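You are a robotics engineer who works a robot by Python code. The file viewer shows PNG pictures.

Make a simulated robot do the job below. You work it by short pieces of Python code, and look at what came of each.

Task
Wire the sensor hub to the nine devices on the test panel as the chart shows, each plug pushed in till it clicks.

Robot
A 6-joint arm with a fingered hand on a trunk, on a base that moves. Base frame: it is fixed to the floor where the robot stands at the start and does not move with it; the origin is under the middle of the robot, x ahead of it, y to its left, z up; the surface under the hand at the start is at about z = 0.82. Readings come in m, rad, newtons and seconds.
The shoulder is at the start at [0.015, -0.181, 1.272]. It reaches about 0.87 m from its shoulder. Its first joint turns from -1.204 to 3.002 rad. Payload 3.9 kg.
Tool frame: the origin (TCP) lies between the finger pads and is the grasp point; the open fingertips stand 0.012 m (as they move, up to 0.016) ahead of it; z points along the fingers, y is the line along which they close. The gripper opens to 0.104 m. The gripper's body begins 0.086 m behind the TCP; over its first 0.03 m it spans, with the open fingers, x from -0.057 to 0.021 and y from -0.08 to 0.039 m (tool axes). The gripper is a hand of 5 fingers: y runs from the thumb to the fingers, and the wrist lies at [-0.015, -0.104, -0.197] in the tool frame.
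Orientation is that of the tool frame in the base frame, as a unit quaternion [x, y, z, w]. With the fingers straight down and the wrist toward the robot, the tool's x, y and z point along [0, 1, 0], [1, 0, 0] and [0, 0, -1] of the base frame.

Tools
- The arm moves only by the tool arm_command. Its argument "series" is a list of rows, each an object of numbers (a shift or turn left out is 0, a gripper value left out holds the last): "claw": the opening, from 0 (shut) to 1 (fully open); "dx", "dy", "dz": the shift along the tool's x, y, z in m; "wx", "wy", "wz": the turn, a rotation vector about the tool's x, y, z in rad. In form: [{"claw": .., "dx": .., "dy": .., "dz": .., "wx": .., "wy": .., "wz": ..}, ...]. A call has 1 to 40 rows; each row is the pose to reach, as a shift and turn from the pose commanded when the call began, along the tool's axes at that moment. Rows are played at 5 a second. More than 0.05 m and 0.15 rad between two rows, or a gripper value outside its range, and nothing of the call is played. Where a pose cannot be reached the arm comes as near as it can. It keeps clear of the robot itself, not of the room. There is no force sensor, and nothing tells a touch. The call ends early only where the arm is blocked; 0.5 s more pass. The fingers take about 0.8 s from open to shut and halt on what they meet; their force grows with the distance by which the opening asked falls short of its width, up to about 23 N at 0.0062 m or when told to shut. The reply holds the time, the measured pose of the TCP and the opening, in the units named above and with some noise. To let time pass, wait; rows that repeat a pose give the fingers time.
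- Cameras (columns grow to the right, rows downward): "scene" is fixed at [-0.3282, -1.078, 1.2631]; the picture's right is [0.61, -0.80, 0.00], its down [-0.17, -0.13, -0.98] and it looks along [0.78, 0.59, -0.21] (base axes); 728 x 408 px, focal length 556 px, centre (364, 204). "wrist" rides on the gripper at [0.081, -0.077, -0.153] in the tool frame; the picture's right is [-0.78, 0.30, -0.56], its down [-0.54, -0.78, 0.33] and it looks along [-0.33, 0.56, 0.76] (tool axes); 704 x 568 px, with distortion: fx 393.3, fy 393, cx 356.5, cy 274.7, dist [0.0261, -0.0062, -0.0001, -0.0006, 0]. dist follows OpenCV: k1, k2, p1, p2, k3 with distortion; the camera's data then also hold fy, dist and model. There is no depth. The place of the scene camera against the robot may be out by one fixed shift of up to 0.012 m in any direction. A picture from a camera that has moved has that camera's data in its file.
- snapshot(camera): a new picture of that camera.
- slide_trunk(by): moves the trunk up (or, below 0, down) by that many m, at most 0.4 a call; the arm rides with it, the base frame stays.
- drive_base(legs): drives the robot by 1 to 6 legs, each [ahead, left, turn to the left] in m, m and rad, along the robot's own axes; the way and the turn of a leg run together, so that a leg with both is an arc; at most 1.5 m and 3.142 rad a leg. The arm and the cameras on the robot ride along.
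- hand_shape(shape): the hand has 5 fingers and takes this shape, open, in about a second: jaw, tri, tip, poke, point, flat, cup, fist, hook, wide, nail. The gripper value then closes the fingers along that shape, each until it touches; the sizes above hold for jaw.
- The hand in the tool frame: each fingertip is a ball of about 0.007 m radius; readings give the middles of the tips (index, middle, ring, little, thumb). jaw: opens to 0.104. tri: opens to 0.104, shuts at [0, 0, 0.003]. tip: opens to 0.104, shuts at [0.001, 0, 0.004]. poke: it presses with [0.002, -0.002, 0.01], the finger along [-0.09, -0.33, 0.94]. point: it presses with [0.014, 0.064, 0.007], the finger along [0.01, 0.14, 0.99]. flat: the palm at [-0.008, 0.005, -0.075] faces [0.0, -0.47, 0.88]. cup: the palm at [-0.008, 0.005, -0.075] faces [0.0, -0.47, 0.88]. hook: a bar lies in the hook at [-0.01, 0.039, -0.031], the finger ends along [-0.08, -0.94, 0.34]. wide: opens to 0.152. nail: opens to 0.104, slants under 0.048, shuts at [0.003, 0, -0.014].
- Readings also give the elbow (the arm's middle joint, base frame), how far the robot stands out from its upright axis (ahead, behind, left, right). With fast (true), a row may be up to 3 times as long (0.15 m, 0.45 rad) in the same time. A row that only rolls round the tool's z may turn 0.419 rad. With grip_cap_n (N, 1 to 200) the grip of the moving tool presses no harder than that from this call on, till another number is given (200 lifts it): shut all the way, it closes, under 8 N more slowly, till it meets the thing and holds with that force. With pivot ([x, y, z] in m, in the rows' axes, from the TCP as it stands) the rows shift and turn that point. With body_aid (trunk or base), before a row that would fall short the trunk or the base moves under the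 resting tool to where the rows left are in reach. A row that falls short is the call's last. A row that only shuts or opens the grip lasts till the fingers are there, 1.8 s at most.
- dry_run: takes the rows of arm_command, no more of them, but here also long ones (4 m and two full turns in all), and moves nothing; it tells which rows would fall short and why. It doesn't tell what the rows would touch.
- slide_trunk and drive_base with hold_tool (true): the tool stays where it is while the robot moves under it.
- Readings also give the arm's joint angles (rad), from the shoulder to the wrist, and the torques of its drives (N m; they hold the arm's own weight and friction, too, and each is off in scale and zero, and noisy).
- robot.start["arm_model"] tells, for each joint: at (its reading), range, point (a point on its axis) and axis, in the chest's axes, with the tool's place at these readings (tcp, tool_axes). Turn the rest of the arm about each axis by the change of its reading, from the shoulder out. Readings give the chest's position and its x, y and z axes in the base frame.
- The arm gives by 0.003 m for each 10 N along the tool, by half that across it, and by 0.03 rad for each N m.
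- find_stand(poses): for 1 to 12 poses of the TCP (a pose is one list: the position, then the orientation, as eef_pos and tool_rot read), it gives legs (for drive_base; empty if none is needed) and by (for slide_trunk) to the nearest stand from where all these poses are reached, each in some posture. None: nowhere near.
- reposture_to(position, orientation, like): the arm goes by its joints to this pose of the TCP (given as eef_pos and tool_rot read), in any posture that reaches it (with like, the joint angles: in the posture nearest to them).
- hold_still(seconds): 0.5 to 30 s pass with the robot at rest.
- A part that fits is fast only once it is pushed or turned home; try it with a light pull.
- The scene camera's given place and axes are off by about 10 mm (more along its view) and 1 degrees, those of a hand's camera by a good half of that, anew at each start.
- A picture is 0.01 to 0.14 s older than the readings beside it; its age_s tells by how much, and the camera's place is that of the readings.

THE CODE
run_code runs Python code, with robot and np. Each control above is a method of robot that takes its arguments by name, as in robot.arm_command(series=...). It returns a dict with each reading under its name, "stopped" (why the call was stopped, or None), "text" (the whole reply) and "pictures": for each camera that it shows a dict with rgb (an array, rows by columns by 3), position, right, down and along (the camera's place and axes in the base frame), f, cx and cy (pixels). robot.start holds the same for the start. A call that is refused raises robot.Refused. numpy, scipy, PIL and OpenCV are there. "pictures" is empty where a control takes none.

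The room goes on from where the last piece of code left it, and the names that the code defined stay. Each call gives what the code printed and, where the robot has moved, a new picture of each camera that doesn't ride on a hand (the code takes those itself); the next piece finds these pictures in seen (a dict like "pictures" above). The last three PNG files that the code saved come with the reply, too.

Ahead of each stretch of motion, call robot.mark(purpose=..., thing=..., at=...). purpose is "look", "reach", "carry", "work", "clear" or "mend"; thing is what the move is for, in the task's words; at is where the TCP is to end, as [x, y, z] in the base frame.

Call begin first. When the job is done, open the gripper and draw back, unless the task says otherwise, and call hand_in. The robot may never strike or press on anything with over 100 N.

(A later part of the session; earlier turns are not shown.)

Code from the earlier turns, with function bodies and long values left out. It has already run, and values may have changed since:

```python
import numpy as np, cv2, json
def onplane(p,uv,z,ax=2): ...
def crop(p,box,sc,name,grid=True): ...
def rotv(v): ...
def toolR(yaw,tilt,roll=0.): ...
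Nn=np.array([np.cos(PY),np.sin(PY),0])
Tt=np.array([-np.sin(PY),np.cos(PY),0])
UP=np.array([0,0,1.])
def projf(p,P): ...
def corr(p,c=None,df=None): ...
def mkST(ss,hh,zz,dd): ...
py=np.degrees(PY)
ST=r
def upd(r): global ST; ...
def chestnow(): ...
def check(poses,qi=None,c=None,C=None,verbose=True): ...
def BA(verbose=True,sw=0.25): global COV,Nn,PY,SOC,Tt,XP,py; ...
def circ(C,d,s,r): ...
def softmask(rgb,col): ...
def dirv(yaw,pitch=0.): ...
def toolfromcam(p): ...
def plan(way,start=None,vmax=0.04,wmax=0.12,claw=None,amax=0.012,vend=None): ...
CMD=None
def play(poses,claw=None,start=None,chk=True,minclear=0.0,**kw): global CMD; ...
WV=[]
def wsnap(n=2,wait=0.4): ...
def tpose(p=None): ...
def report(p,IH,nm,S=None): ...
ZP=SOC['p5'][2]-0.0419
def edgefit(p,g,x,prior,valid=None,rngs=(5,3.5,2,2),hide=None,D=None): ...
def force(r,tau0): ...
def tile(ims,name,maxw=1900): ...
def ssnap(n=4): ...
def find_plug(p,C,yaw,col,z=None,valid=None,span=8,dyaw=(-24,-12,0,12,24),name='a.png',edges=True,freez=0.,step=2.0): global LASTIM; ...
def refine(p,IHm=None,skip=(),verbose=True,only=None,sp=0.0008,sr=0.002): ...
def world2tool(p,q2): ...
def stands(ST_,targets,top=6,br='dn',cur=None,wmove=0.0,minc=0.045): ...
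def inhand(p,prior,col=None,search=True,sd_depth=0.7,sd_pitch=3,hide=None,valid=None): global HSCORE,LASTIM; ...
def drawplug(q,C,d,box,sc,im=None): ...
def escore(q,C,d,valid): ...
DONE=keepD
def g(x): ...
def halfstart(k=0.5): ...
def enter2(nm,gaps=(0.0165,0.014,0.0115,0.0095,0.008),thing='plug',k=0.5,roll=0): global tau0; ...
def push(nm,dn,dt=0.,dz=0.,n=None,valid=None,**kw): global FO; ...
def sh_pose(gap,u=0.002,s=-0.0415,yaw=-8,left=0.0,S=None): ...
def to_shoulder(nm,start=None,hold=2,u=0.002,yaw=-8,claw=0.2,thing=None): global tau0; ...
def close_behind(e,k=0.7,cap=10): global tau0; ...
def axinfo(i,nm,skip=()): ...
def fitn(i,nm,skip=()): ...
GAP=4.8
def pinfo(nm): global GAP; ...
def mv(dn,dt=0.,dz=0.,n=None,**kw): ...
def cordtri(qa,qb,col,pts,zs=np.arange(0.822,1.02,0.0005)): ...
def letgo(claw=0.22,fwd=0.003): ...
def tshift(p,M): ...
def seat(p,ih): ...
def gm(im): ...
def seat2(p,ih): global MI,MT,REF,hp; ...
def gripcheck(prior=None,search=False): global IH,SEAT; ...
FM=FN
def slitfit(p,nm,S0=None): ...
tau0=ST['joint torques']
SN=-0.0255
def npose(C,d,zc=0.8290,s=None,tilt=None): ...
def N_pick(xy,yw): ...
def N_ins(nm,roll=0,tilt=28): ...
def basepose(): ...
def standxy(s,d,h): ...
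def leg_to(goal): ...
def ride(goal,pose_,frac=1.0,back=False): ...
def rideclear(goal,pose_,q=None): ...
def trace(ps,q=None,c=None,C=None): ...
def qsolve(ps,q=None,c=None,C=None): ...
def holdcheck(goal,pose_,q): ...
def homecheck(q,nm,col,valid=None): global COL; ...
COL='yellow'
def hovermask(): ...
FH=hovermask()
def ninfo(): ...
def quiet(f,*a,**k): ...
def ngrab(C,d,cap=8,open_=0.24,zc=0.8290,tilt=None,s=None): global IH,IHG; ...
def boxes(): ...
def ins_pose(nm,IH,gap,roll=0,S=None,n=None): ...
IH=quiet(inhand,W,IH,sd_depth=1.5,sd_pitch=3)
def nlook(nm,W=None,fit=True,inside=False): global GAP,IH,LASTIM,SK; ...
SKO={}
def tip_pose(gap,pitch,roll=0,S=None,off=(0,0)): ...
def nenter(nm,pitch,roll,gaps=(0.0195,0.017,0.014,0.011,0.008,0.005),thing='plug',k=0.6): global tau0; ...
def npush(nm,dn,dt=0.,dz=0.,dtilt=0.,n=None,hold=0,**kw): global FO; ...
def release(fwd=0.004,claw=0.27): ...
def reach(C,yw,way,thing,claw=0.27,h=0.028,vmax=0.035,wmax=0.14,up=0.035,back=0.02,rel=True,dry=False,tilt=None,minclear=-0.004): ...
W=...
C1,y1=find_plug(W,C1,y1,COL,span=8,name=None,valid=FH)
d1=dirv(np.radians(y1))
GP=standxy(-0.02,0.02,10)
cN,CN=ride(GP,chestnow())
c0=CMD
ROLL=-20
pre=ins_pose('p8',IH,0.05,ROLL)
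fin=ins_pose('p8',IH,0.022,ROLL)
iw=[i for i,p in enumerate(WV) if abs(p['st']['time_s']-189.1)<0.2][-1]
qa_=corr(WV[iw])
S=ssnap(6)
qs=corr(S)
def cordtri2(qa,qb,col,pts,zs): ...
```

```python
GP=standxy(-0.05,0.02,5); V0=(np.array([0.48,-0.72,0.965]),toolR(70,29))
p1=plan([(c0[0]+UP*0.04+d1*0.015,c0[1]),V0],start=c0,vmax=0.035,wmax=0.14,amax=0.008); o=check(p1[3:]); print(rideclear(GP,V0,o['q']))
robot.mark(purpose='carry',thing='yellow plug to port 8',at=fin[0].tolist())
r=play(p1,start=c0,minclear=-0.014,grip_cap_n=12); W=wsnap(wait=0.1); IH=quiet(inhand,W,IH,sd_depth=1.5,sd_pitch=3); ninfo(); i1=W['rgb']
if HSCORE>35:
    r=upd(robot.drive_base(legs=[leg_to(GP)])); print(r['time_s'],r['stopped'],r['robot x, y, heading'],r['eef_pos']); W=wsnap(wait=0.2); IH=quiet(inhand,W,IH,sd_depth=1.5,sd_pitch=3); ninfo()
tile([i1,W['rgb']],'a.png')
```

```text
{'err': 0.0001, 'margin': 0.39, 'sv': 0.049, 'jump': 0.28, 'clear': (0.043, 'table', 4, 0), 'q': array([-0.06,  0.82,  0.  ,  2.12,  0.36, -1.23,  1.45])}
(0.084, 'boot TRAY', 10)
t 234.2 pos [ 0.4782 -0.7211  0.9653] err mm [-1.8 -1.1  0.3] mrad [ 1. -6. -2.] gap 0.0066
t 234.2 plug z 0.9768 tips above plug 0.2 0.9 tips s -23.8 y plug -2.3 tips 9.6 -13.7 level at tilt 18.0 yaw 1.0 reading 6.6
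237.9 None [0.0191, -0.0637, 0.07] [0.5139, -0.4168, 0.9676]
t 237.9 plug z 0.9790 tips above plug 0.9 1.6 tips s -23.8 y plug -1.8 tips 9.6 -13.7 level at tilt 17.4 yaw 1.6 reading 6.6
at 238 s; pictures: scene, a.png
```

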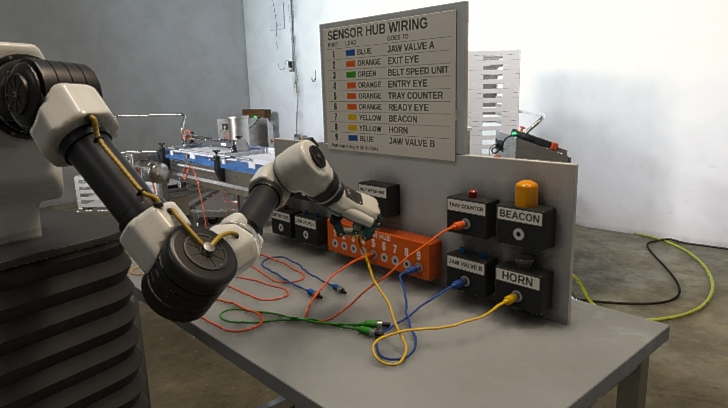

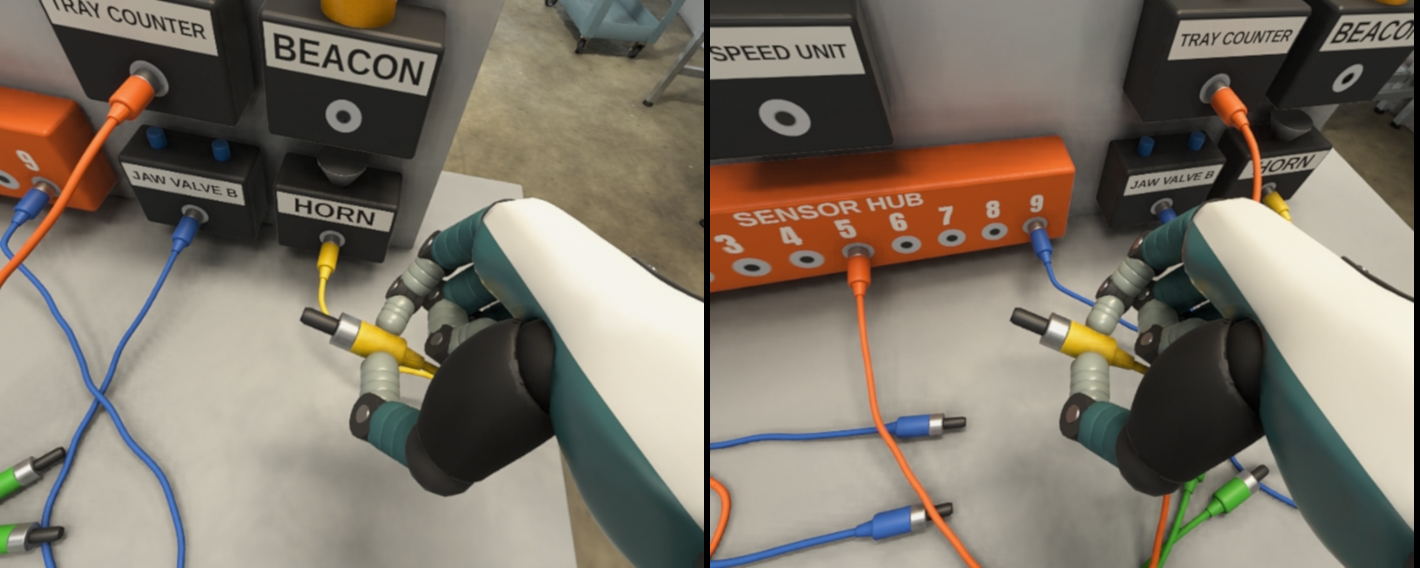

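```python
SK=SOC['p8']; st=tpose(); lev=lambda:np.degrees(np.arcsin(IH[1][2]))
fin=tip_pose(0.023,27.5-lev(),ROLL); pre=(fin[0]-Nn*0.02,fin[1])
ps=plan([(pre[0]-Nn*0.025+UP*0.035+Tt*0.008,pre[1]),pre,fin],start=st,vmax=0.03,wmax=0.14,amax=0.008,vend=0.005); o=check(ps)
for g_,tl in ((0.010,27.5),(0.006,31),(-0.004,33)): print(g_,qsolve([(SK+Nn*(-0.024-g_)-toolR(py,tl,ROLL)@np.array([0.003,-0.002,-0.013]),toolR(py,tl,ROLL))],o['q'].astype(float)))
r=play(ps,start=st); W=wsnap(wait=0.2); c,d=nlook('p8'); i1=LASTIM; S=ssnap(10); P,R=tpose()
b=(375,240,425,285); tile([i1,drawplug(corr(S),P+R@IH[0]-(SK-SOC['p8']),R@IH[1],b,14)],'a.png')
```

```text
{'err': 0.0001, 'margin': 0.4, 'sv': 0.061, 'jump': 0.23, 'clear': (0.002, 'boot p9', 9, 13), 'q': array([ 0.62,  0.04,  0.  ,  0.79, -1.09, -1.32,  2.18])}
0.01 {'err': 0.0, 'margin': 0.45, 'sv': 0.077, 'jump': 0.0, 'clear': (0.003, 'plug p9', 9, 0), 'q': array([ 0.65,  0.05,  0.  ,  0.75, -1.09, -1.3 ,  2.16])}
0.006 {'err': 0.0, 'margin': 0.45, 'sv': 0.078, 'jump': 0.0, 'clear': (0.002, 'plug p9', 9, 0), 'q': array([ 0.63,  0.05,  0.  ,  0.77, -1.11, -1.25,  2.21])}
-0.004 {'err': 0.0, 'margin': 0.46, 'sv': 0.073, 'jump': 0.0, 'clear': (0.002, 'plug p9', 9, 0), 'q': array([ 0.65,  0.06,  0.  ,  0.71, -1.14, -1.21,  2.26])}
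t 241.7 pos [ 0.6289 -0.4316  0.8516] err mm [-2.3 -0.3 -1.2] mrad [-0.  4. -1.] gap 0.0064
t 241.7 plug z 0.8615 tips above plug 0.4 1.7 tips s -24.2 y plug -2.0 tips 9.6 -12.8 level at tilt 18.2 yaw 1.4 reading 6.4
rings ['p6', 'p7', 'p8'] score 71 socket - model [-0.1  0.1 -1. ]
collar (n,t,z) mm [-23.3   -2.07  -4.25] tip [-7.5  -1.25 -1.85] yaw,pitch deg [2.91 8.58]
at 243 s; pictures: scene, a.png
```

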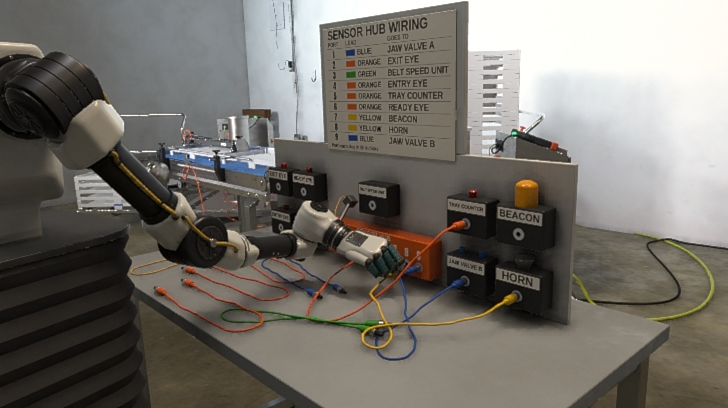

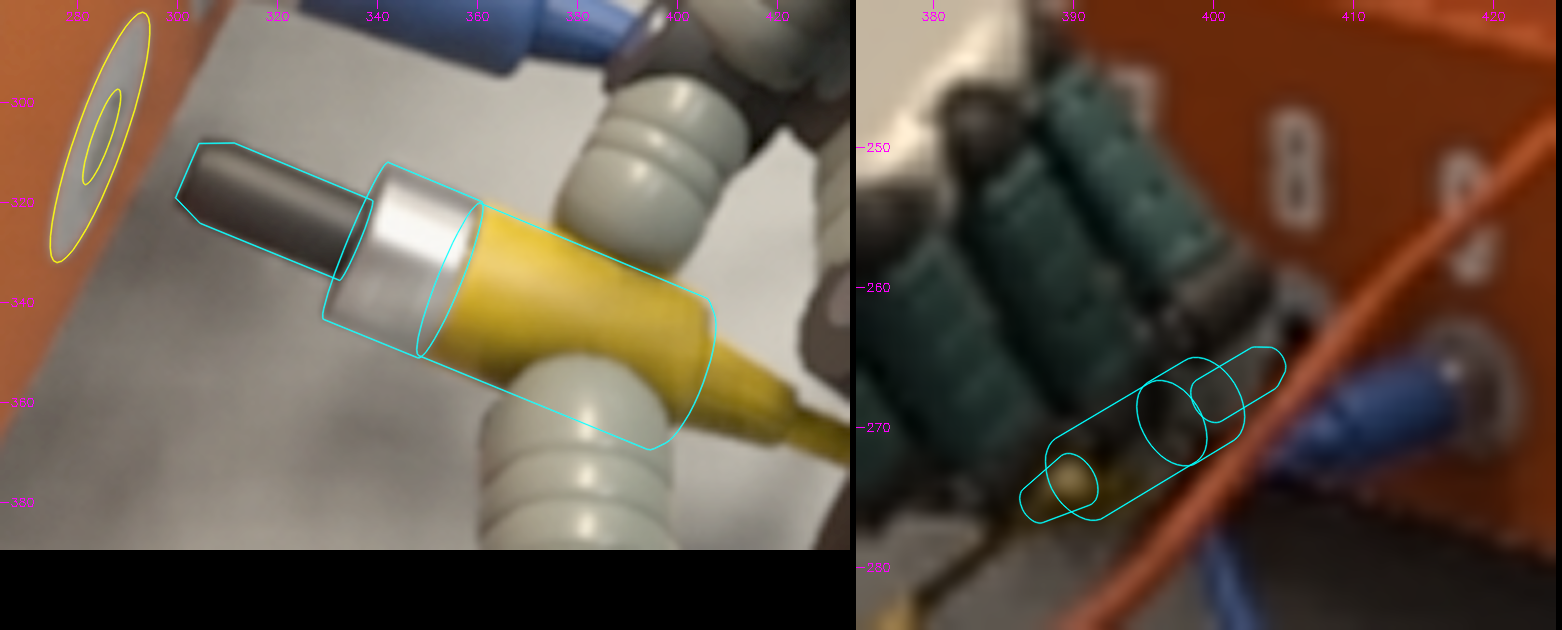

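```python
def nenter(nm,pitch,roll,steps=((0.0195,0),(0.017,0),(0.0145,0),(0.0125,0.25),(0.011,0.6),(0.0095,0.95),(0.008,1.15)),thing='plug',k=0.6,dry=False,**kw):
    global tau0
    ps=[]
    for g,f in steps:
        p,R=tip_pose(g,pitch,roll); G_=p+R@(IH[0]+IH[1]*SN); e=SK-G_; e-=Nn*(e@Nn); ps.append((p+e*f,R))
    if dry: return [check([p],verbose=False)['clear'] for p in ps]
    robot.mark(purpose='work',thing=thing,at=(ps[-1][0]+Nn*steps[-1][0]).tolist())
    st=halfstart(k); tau0=ST['joint torques']; r=quiet(play,ps,start=st,minclear=-0.003,**kw); W=wsnap(wait=0.2)
    print('force',force(r,tau0),'pose err',(np.array([Nn,Tt,UP])@(tpose()[0]-CMD[0])*1e3).round(1),'clear',check([tpose()],verbose=False)['clear']); return nlook(nm,inside=1)
ROLL=-26; print(nenter('p8',8.0,ROLL,dry=True))
c,d=nenter('p8',8.0,ROLL,thing='yellow plug into port 8'); tile([LASTIM,WV[-1]['rgb']],'a.png')
```

```text
[(0.003, 'boot p9', 9, 0), (0.002, 'boot p9', 9, 0), (0.002, 'plug p9', 9, 0), (0.002, 'plug p9', 9, 0), (0.003, 'plug p9', 9, 0), (0.002, 'BELT', 0, 0), (0.001, 'BELT', 0, 0)]
force [ 9.8 -0.8  0.4] pose err [-5.7 -1.9 -0.7] clear (0.006, 'plug p9', 9, 0)
t 245.1 plug z 0.8696 tips above plug 0.7 0.7 tips s -22.3 y plug -1.6 tips 9.6 -12.9 level at tilt 21.5 yaw 3.8 reading 6.4
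rings ['p6', 'p7'] score 66 socket - model [-0.3  0.4  0.3]
collar (n,t,z) mm [-15.5   -0.4    0.03] tip [0.43 0.78 0.87] yaw,pitch deg [4.25 3.02]
at 245 s; pictures: scene, a.png
```

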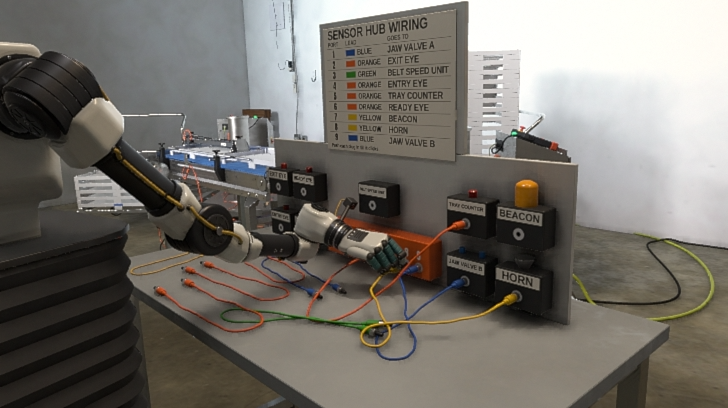

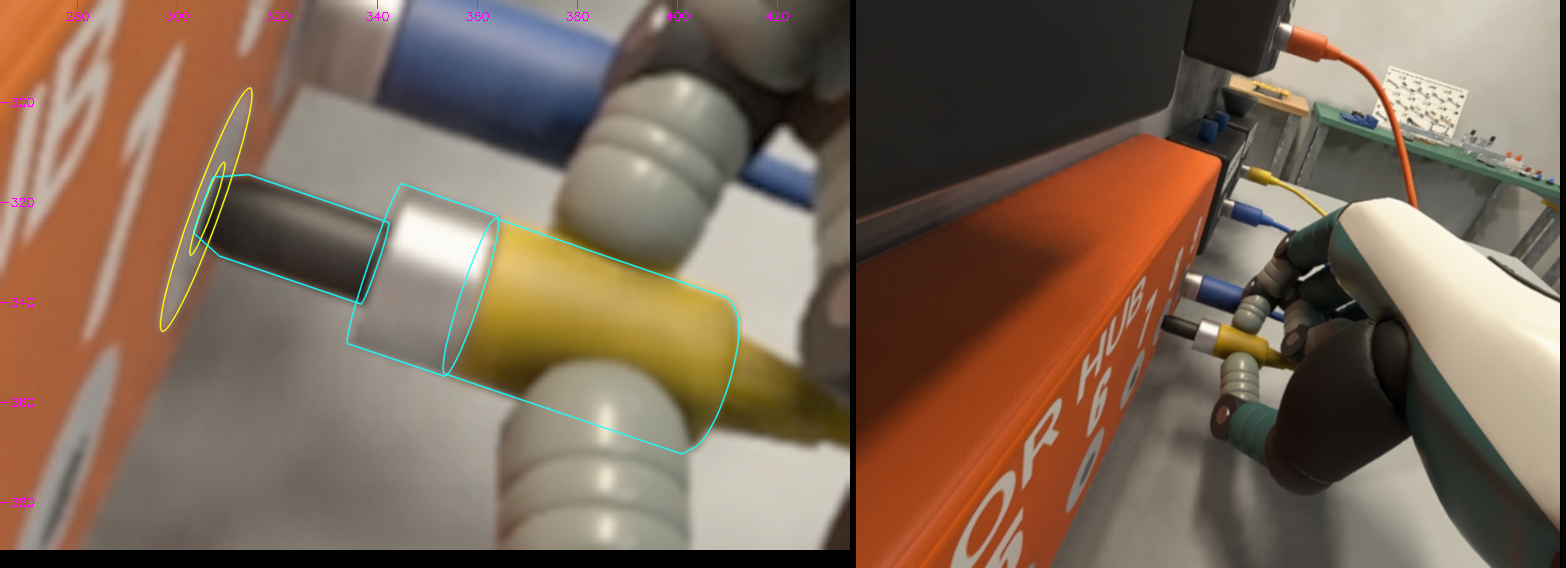

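```python
S=ssnap(16); P,R=tpose(); qs=corr(S); b=(390,250,422,280)
i2=drawplug(qs,P+R@IH[0]-(SK-SOC['p8']),R@IH[1],b,20); cv2.polylines(i2,[np.round((projf(qs,circ(SOC['p8'],Nn,0,11.25))-b[:2]+.5)*20).astype(np.int32)],True,(255,255,0),1)
g_=lambda i:(255*(i/255.)**0.6).astype(np.uint8)
W=wsnap(n=6,wait=0); tile([g_(crop(S,b,20,None)),g_(i2),g_(crop(W,(285,290,345,350),10,None))],'a.png'); print(ST['time_s'])
```

```text
245.1
at 245 s; pictures: a.png
```

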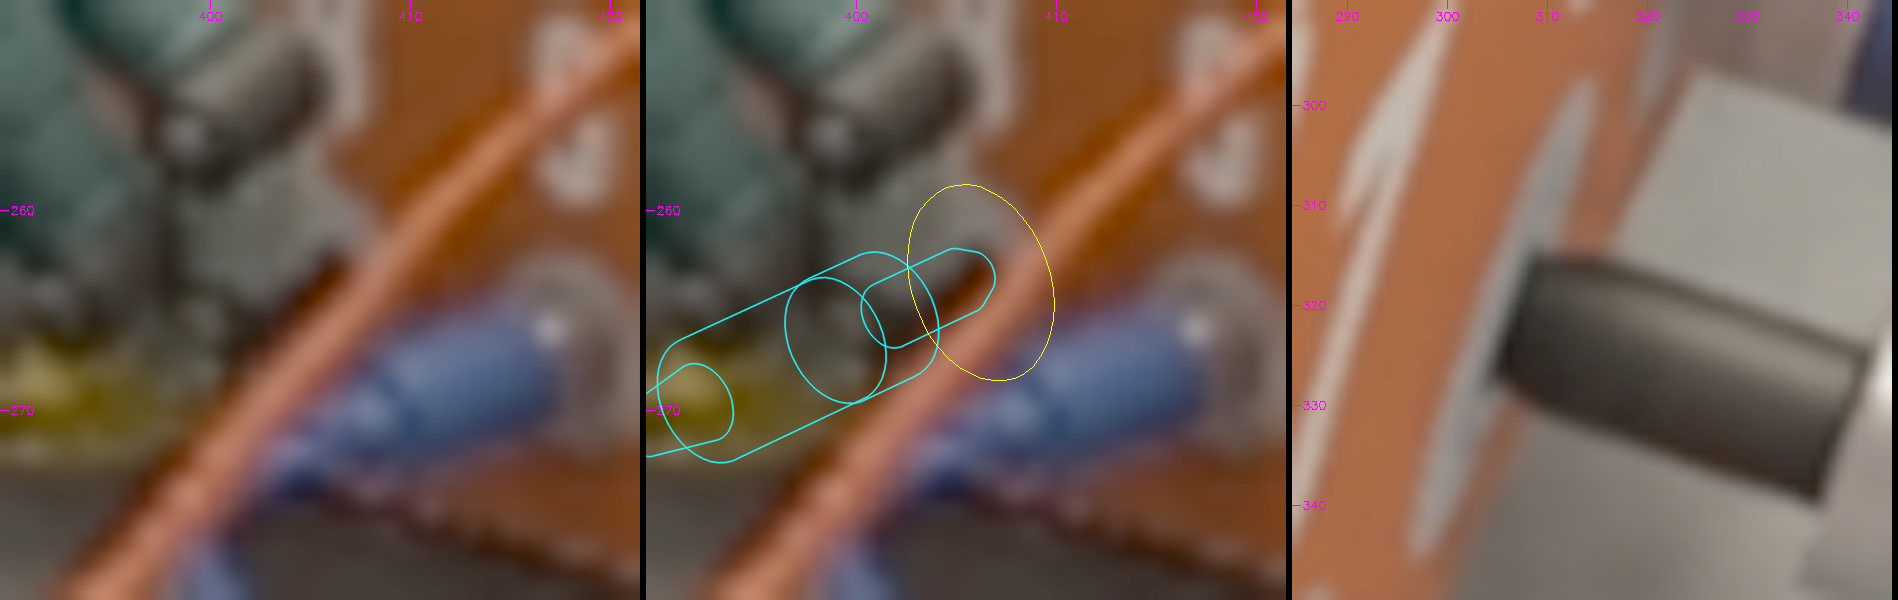

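```python
robot.mark(purpose='mend',thing='yellow plug that missed port 8',at=CMD[0].tolist())
r=mv(-0.0085,-0.0012,-0.0008,n=2); print(force(r,tau0),(np.array([Nn,Tt,UP])@(tpose()[0]-CMD[0])*1e3).round(1)); W=wsnap(n=6,wait=0); c,d=nlook('p8'); i1=LASTIM
ih=quiet(inhand,W,IH,sd_depth=5,sd_pitch=10); report(W,ih,'p8',SK); tile([i1,LASTIM],'a.png')
```

```text
[-0.3  0.   0.2] [-1.9 -1.5 -0.1]
t 246.1 plug z 0.8690 tips above plug 1.1 2.0 tips s -22.9 y plug -1.9 tips 9.6 -13.4 level at tilt 22.9 yaw 0.8 reading 6.3
rings ['p6', 'p7', 'p8'] score 68 socket - model [-0.8  0.   0.7]
collar (n,t,z) mm [-18.86  -2.07  -0.83] tip [-2.88 -1.8   0.06] yaw,pitch deg [0.97 3.21]
collar (n,t,z) mm [-18.86  -2.15  -0.9 ] tip [-2.89 -1.9  -0.01] yaw,pitch deg [0.91 3.17]
at 247 s; pictures: scene, a.png
```

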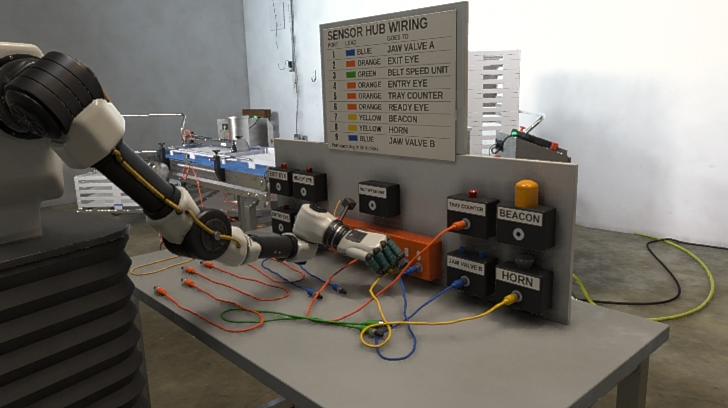

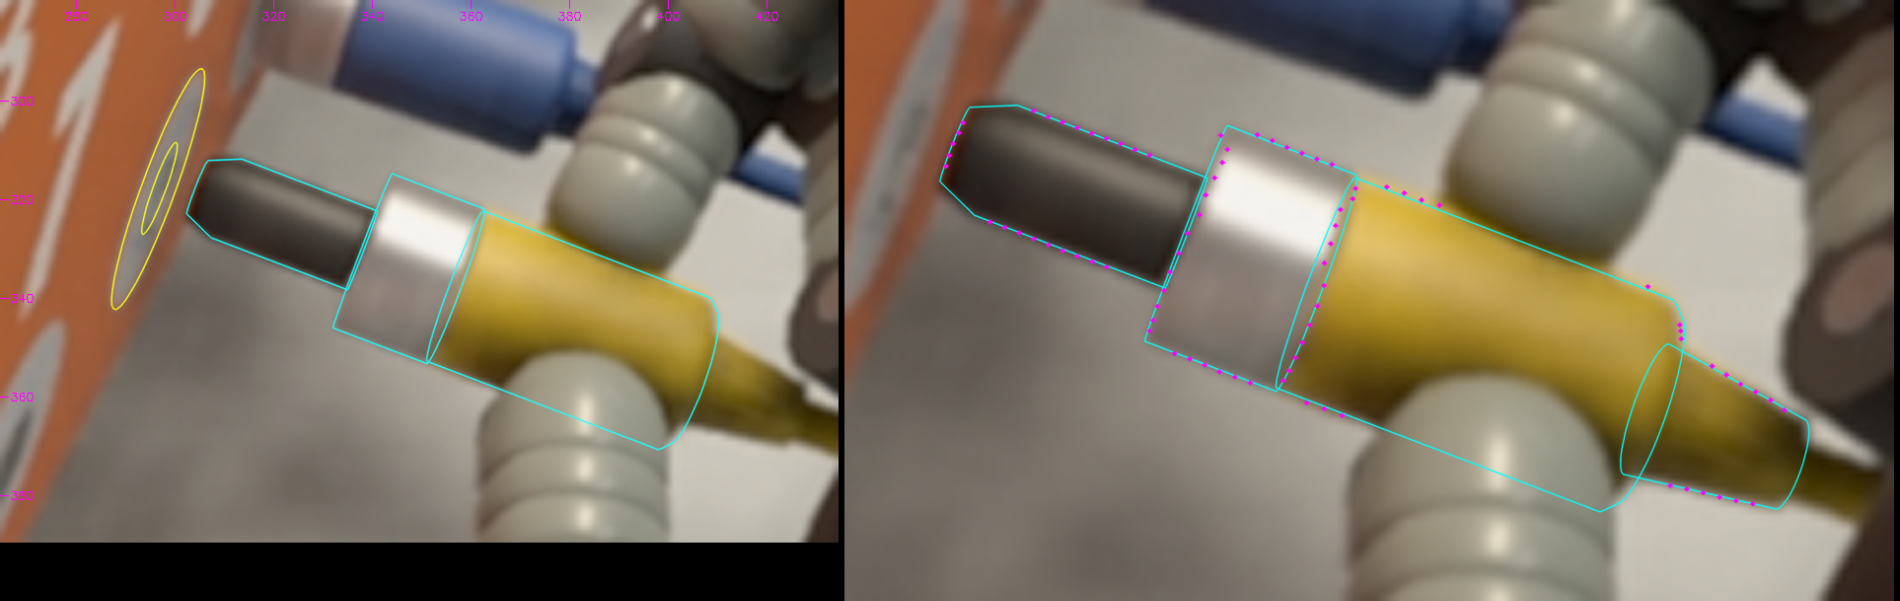

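```python
def align(nm,pitch,roll,gap=0.0182,k=1.0):
    st=halfstart(k); tg=tip_pose(gap,pitch,roll); quiet(play,[tg,tg],start=st,minclear=-0.003); wsnap(n=4,wait=0.2); return nlook(nm)
PIT=3.3; c,d=align('p8',PIT,ROLL); tile([LASTIM],'a.png')
```

```text
t 250.6 plug z 0.8688 tips above plug 1.0 2.0 tips s -23.0 y plug -1.9 tips 9.6 -13.4 level at tilt 22.4 yaw 1.1 reading 6.3
rings ['p6', 'p7', 'p8'] score 69 socket - model [ 0.1  0.1 -0.3]
collar (n,t,z) mm [-17.81   0.04   0.07] tip [-1.85  0.62  1.04] yaw,pitch deg [2.08 3.49]
at 251 s; pictures: scene, a.png
```

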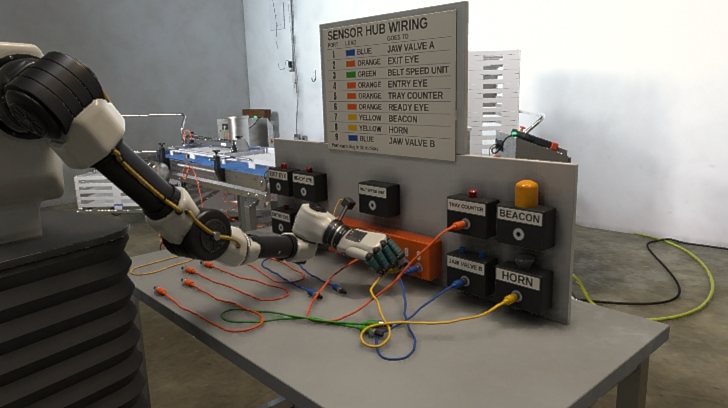

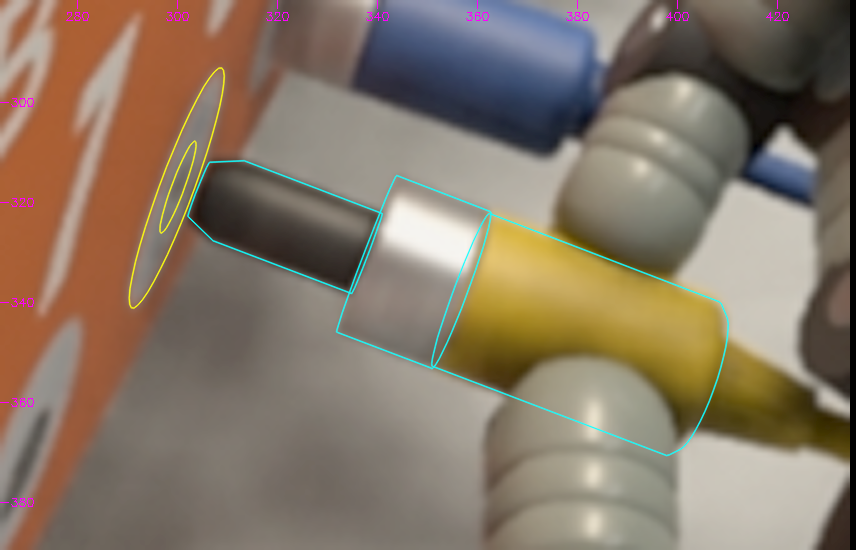

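```python
c,d=nenter('p8',3.8,ROLL,steps=((0.0172,0),(0.0155,0),(0.0135,0),(0.0115,0.3),(0.0095,0.9)),thing='yellow plug into port 8'); tile([LASTIM],'a.png')
```

```text
force [ 4.3 -1.1  0.2] pose err [-1.9  0.1  0.4] clear (0.003, 'BELT', 0, 0)
t 252.2 plug z 0.8706 tips above plug 0.4 1.8 tips s -22.5 y plug -2.0 tips 10.0 -13.4 level at tilt 21.2 yaw 3.0 reading 6.1
rings ['p6', 'p7'] score 63 socket - model [-0.6  0.3 -0. ]
collar (n,t,z) mm [-10.67   1.59   1.49] tip [5.27 2.65 2.43] yaw,pitch deg [3.78 3.36]
at 252 s; pictures: scene, a.png
```

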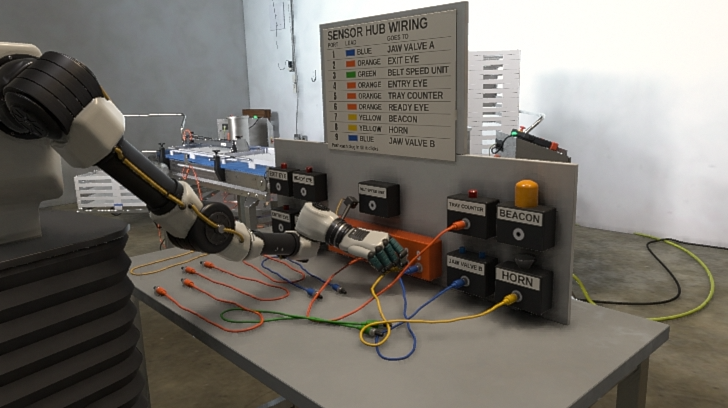

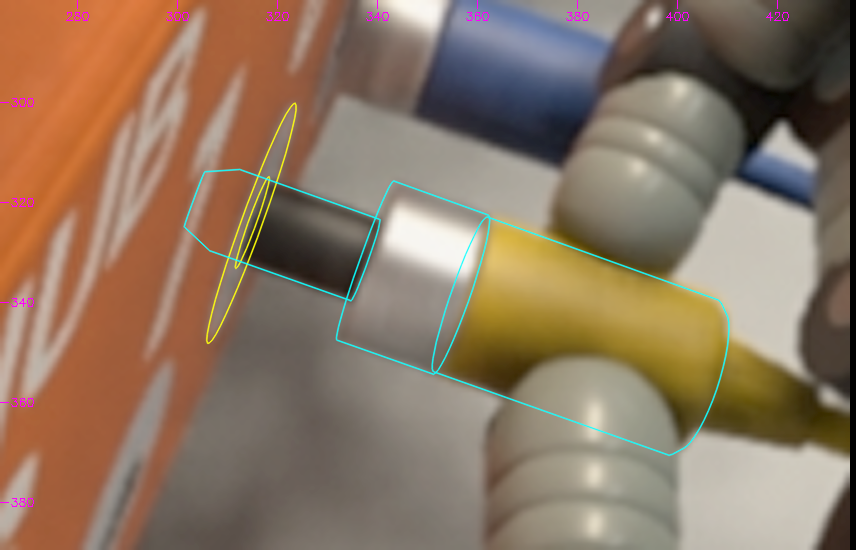

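```python
def sockfit(nm,W=None):
    """gap and visible slant of the plug in its socket"""
    global GAP,LASTIM,SK
    W=WV[-1] if W is None else W; q2,ob=refine(W,IH,skip=DONE+[nm],verbose=False); S0=SOC[nm]+(SKO.get(nm,0) if len(ob) else SK-SOC[nm])
    vv=S0-q2['position']; vv-=Nn*(vv@Nn); vv/=np.linalg.norm(vv); a=np.cross(Nn,vv)
    def g(x):
        d=Nn+a*np.radians(x[1]); d/=np.linalg.norm(d); return S0+Nn*0.004-d*(x[0]+4)*1e-3+a*x[2]*1e-3,d
    x0=max([(g0,y0,l) for g0 in np.arange(-2,14,1.) for y0 in (-4,-2,0,2,4) for l in (-1,0,1)],key=lambda x:escore(q2,*g(x),FM))
    x,info=edgefit(q2,g,np.array(x0,float),lambda x:[x[2]/1.0],FM,rngs=(3,2),hide=lambda P_,T,I:(I//2!=4)&((P_-S0)@Nn<-0.003)&(I//2!=5))
    P,R=toolfromcam(W); Rw,tw=world2tool(W,q2); f=np.array(W['st']['fingertips']); B_=np.array([Nn,Tt,UP])@Rw.T; S_=Rw@S0+tw
    print('gap %.1f slant %.1f (nose toward t %.2f z %.2f)'%(x[0],x[1],a@Tt,a[2]),'side %.1f'%x[2],'tips mid (n,t,z)',(B_@((f[0]+f[4])/2-S_)*1e3).round(1),'rings',len(ob))
    GAP=x[0]; im=crop(q2,(290,285,440,390),5,None); px=lambda X:np.round((projf(q2,X)-(290,285)+.5)*5*4).astype(np.int32); cv2.polylines(im,[px(circ(S0,Nn,0,11.25))],True,(255,255,0),1,cv2.LINE_AA,2)
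    LASTIM=(255*(drawplug(q2,*g(x),np.array((290,285,440,390)),5,im)/255.)**0.7).astype(np.uint8); return x
def npush(nm,dn,dt=0.,dz=0.,dtilt=0.,n=None,hold=0,**kw):
    global FO
    c0=CMD; n=n or max(2,int(np.ceil(abs(dn)/0.003))); piv=np.array([0.003,-0.002,-0.013]); ps=[c0]*hold
    for k in range(n):
        f=(k+1)/n; R=c0[1]@rotv(np.array([0,np.radians(dtilt)*min(1,1.5*f),0])); ps.append((c0[0]+c0[1]@piv-R@piv+Nn*dn*f+(Tt*dt+UP*dz)*min(1,1.5*f),R))
    r=quiet(play,ps,start=c0,minclear=-0.012,**kw); W=wsnap(wait=0.2); FO=force(r,tau0)
    print('t %.1f force'%r['time_s'],FO,'pose err',(np.array([Nn,Tt,UP])@(tpose()[0]-CMD[0])*1e3).round(1),'clear',check([tpose()],verbose=False)['clear']); return sockfit(nm)
sockfit('p8'); x=npush('p8',0.0055,0.0004,0.0,dtilt=8,n=4,claw=0.0,grip_cap_n=15); tile([LASTIM],'a.png')
```

```text
gap 11.0 slant -0.2 (nose toward t 0.63 z -0.78) side -0.2 tips mid (n,t,z) [-33.1   0.2   1.3] rings 2
t 254.7 force [ 5.3 -0.6  0.8] pose err [-2.3  0.9  0.7] clear (0.006, 'plug p9', 9, 0)
gap 6.9 slant -0.9 (nose toward t 0.62 z -0.78) side -0.2 tips mid (n,t,z) [-29.4   0.5   0.7] rings 2
at 255 s; pictures: scene, a.png
```

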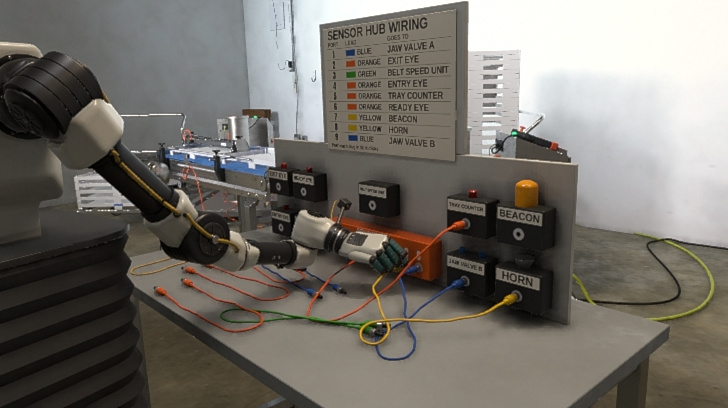

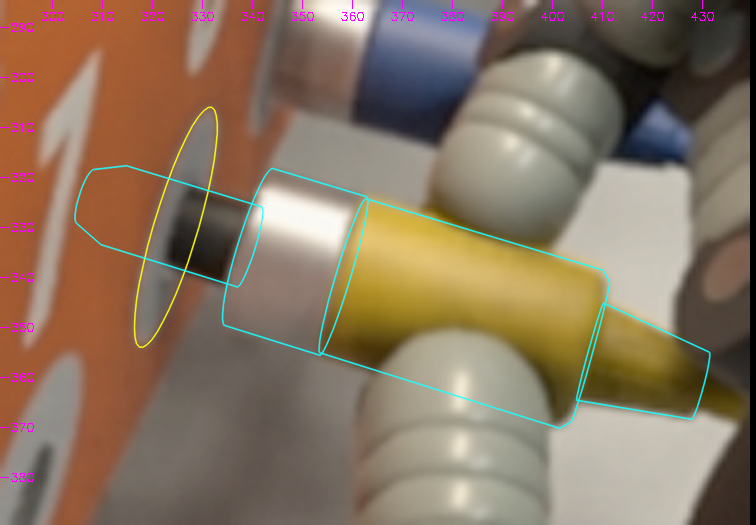

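```python
x=npush('p8',0.0125,0.0004,0.0003,n=3,claw=0.0,grip_cap_n=24); tile([LASTIM],'a.png')
```

```text
t 256.8 force [13.8 -1.6  0.2] pose err [-6.9 -0.2 -0.8] clear (0.005, 'plug p9', 12, 0)
gap 0.2 slant -0.7 (nose toward t 0.62 z -0.78) side -0.3 tips mid (n,t,z) [-21.4   0.5   0.6] rings 2
at 257 s; pictures: scene, a.png
```

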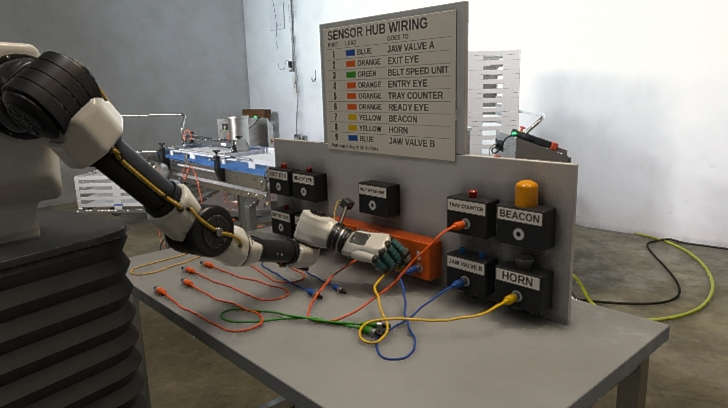

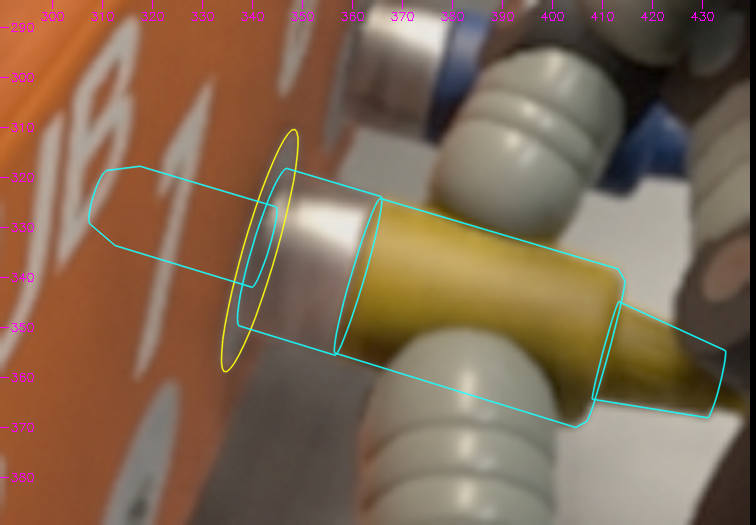

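```python
x=npush('p8',-0.0135,-0.0006,0.0,n=2); i1=LASTIM
S=ssnap(12); YL=[]
for xy,yw in (((0.70,0.21),0),((0.70,0.16),0)):
    YL.append(find_plug(S,np.r_[xy,ZP],yw,'yellow',span=20,edges=False,name=None)); i_=LASTIM; YL[-1]=YL[-1]+(i_,)
tile([i1]+[y[2] for y in YL],'a.png'); crop(S,(100,215,330,320),8,'b.png')
```

```text
t 257.6 force [-8.8 -0.   0.9] pose err [4.7 0.4 0.7] clear (0.006, 'plug p9', 9, 0)
gap 0.3 slant -0.6 (nose toward t 0.63 z -0.78) side -0.3 tips mid (n,t,z) [-21.9   0.5   0.9] rings 2
plug at [0.7102 0.1994 0.8287] yaw -38.6 shift [14.8  2.5] 
plug at [0.7071 0.1989 0.8287] yaw -8.5 shift [ 7.4 42. ]
at 258 s; pictures: scene, a.png, b.png
```

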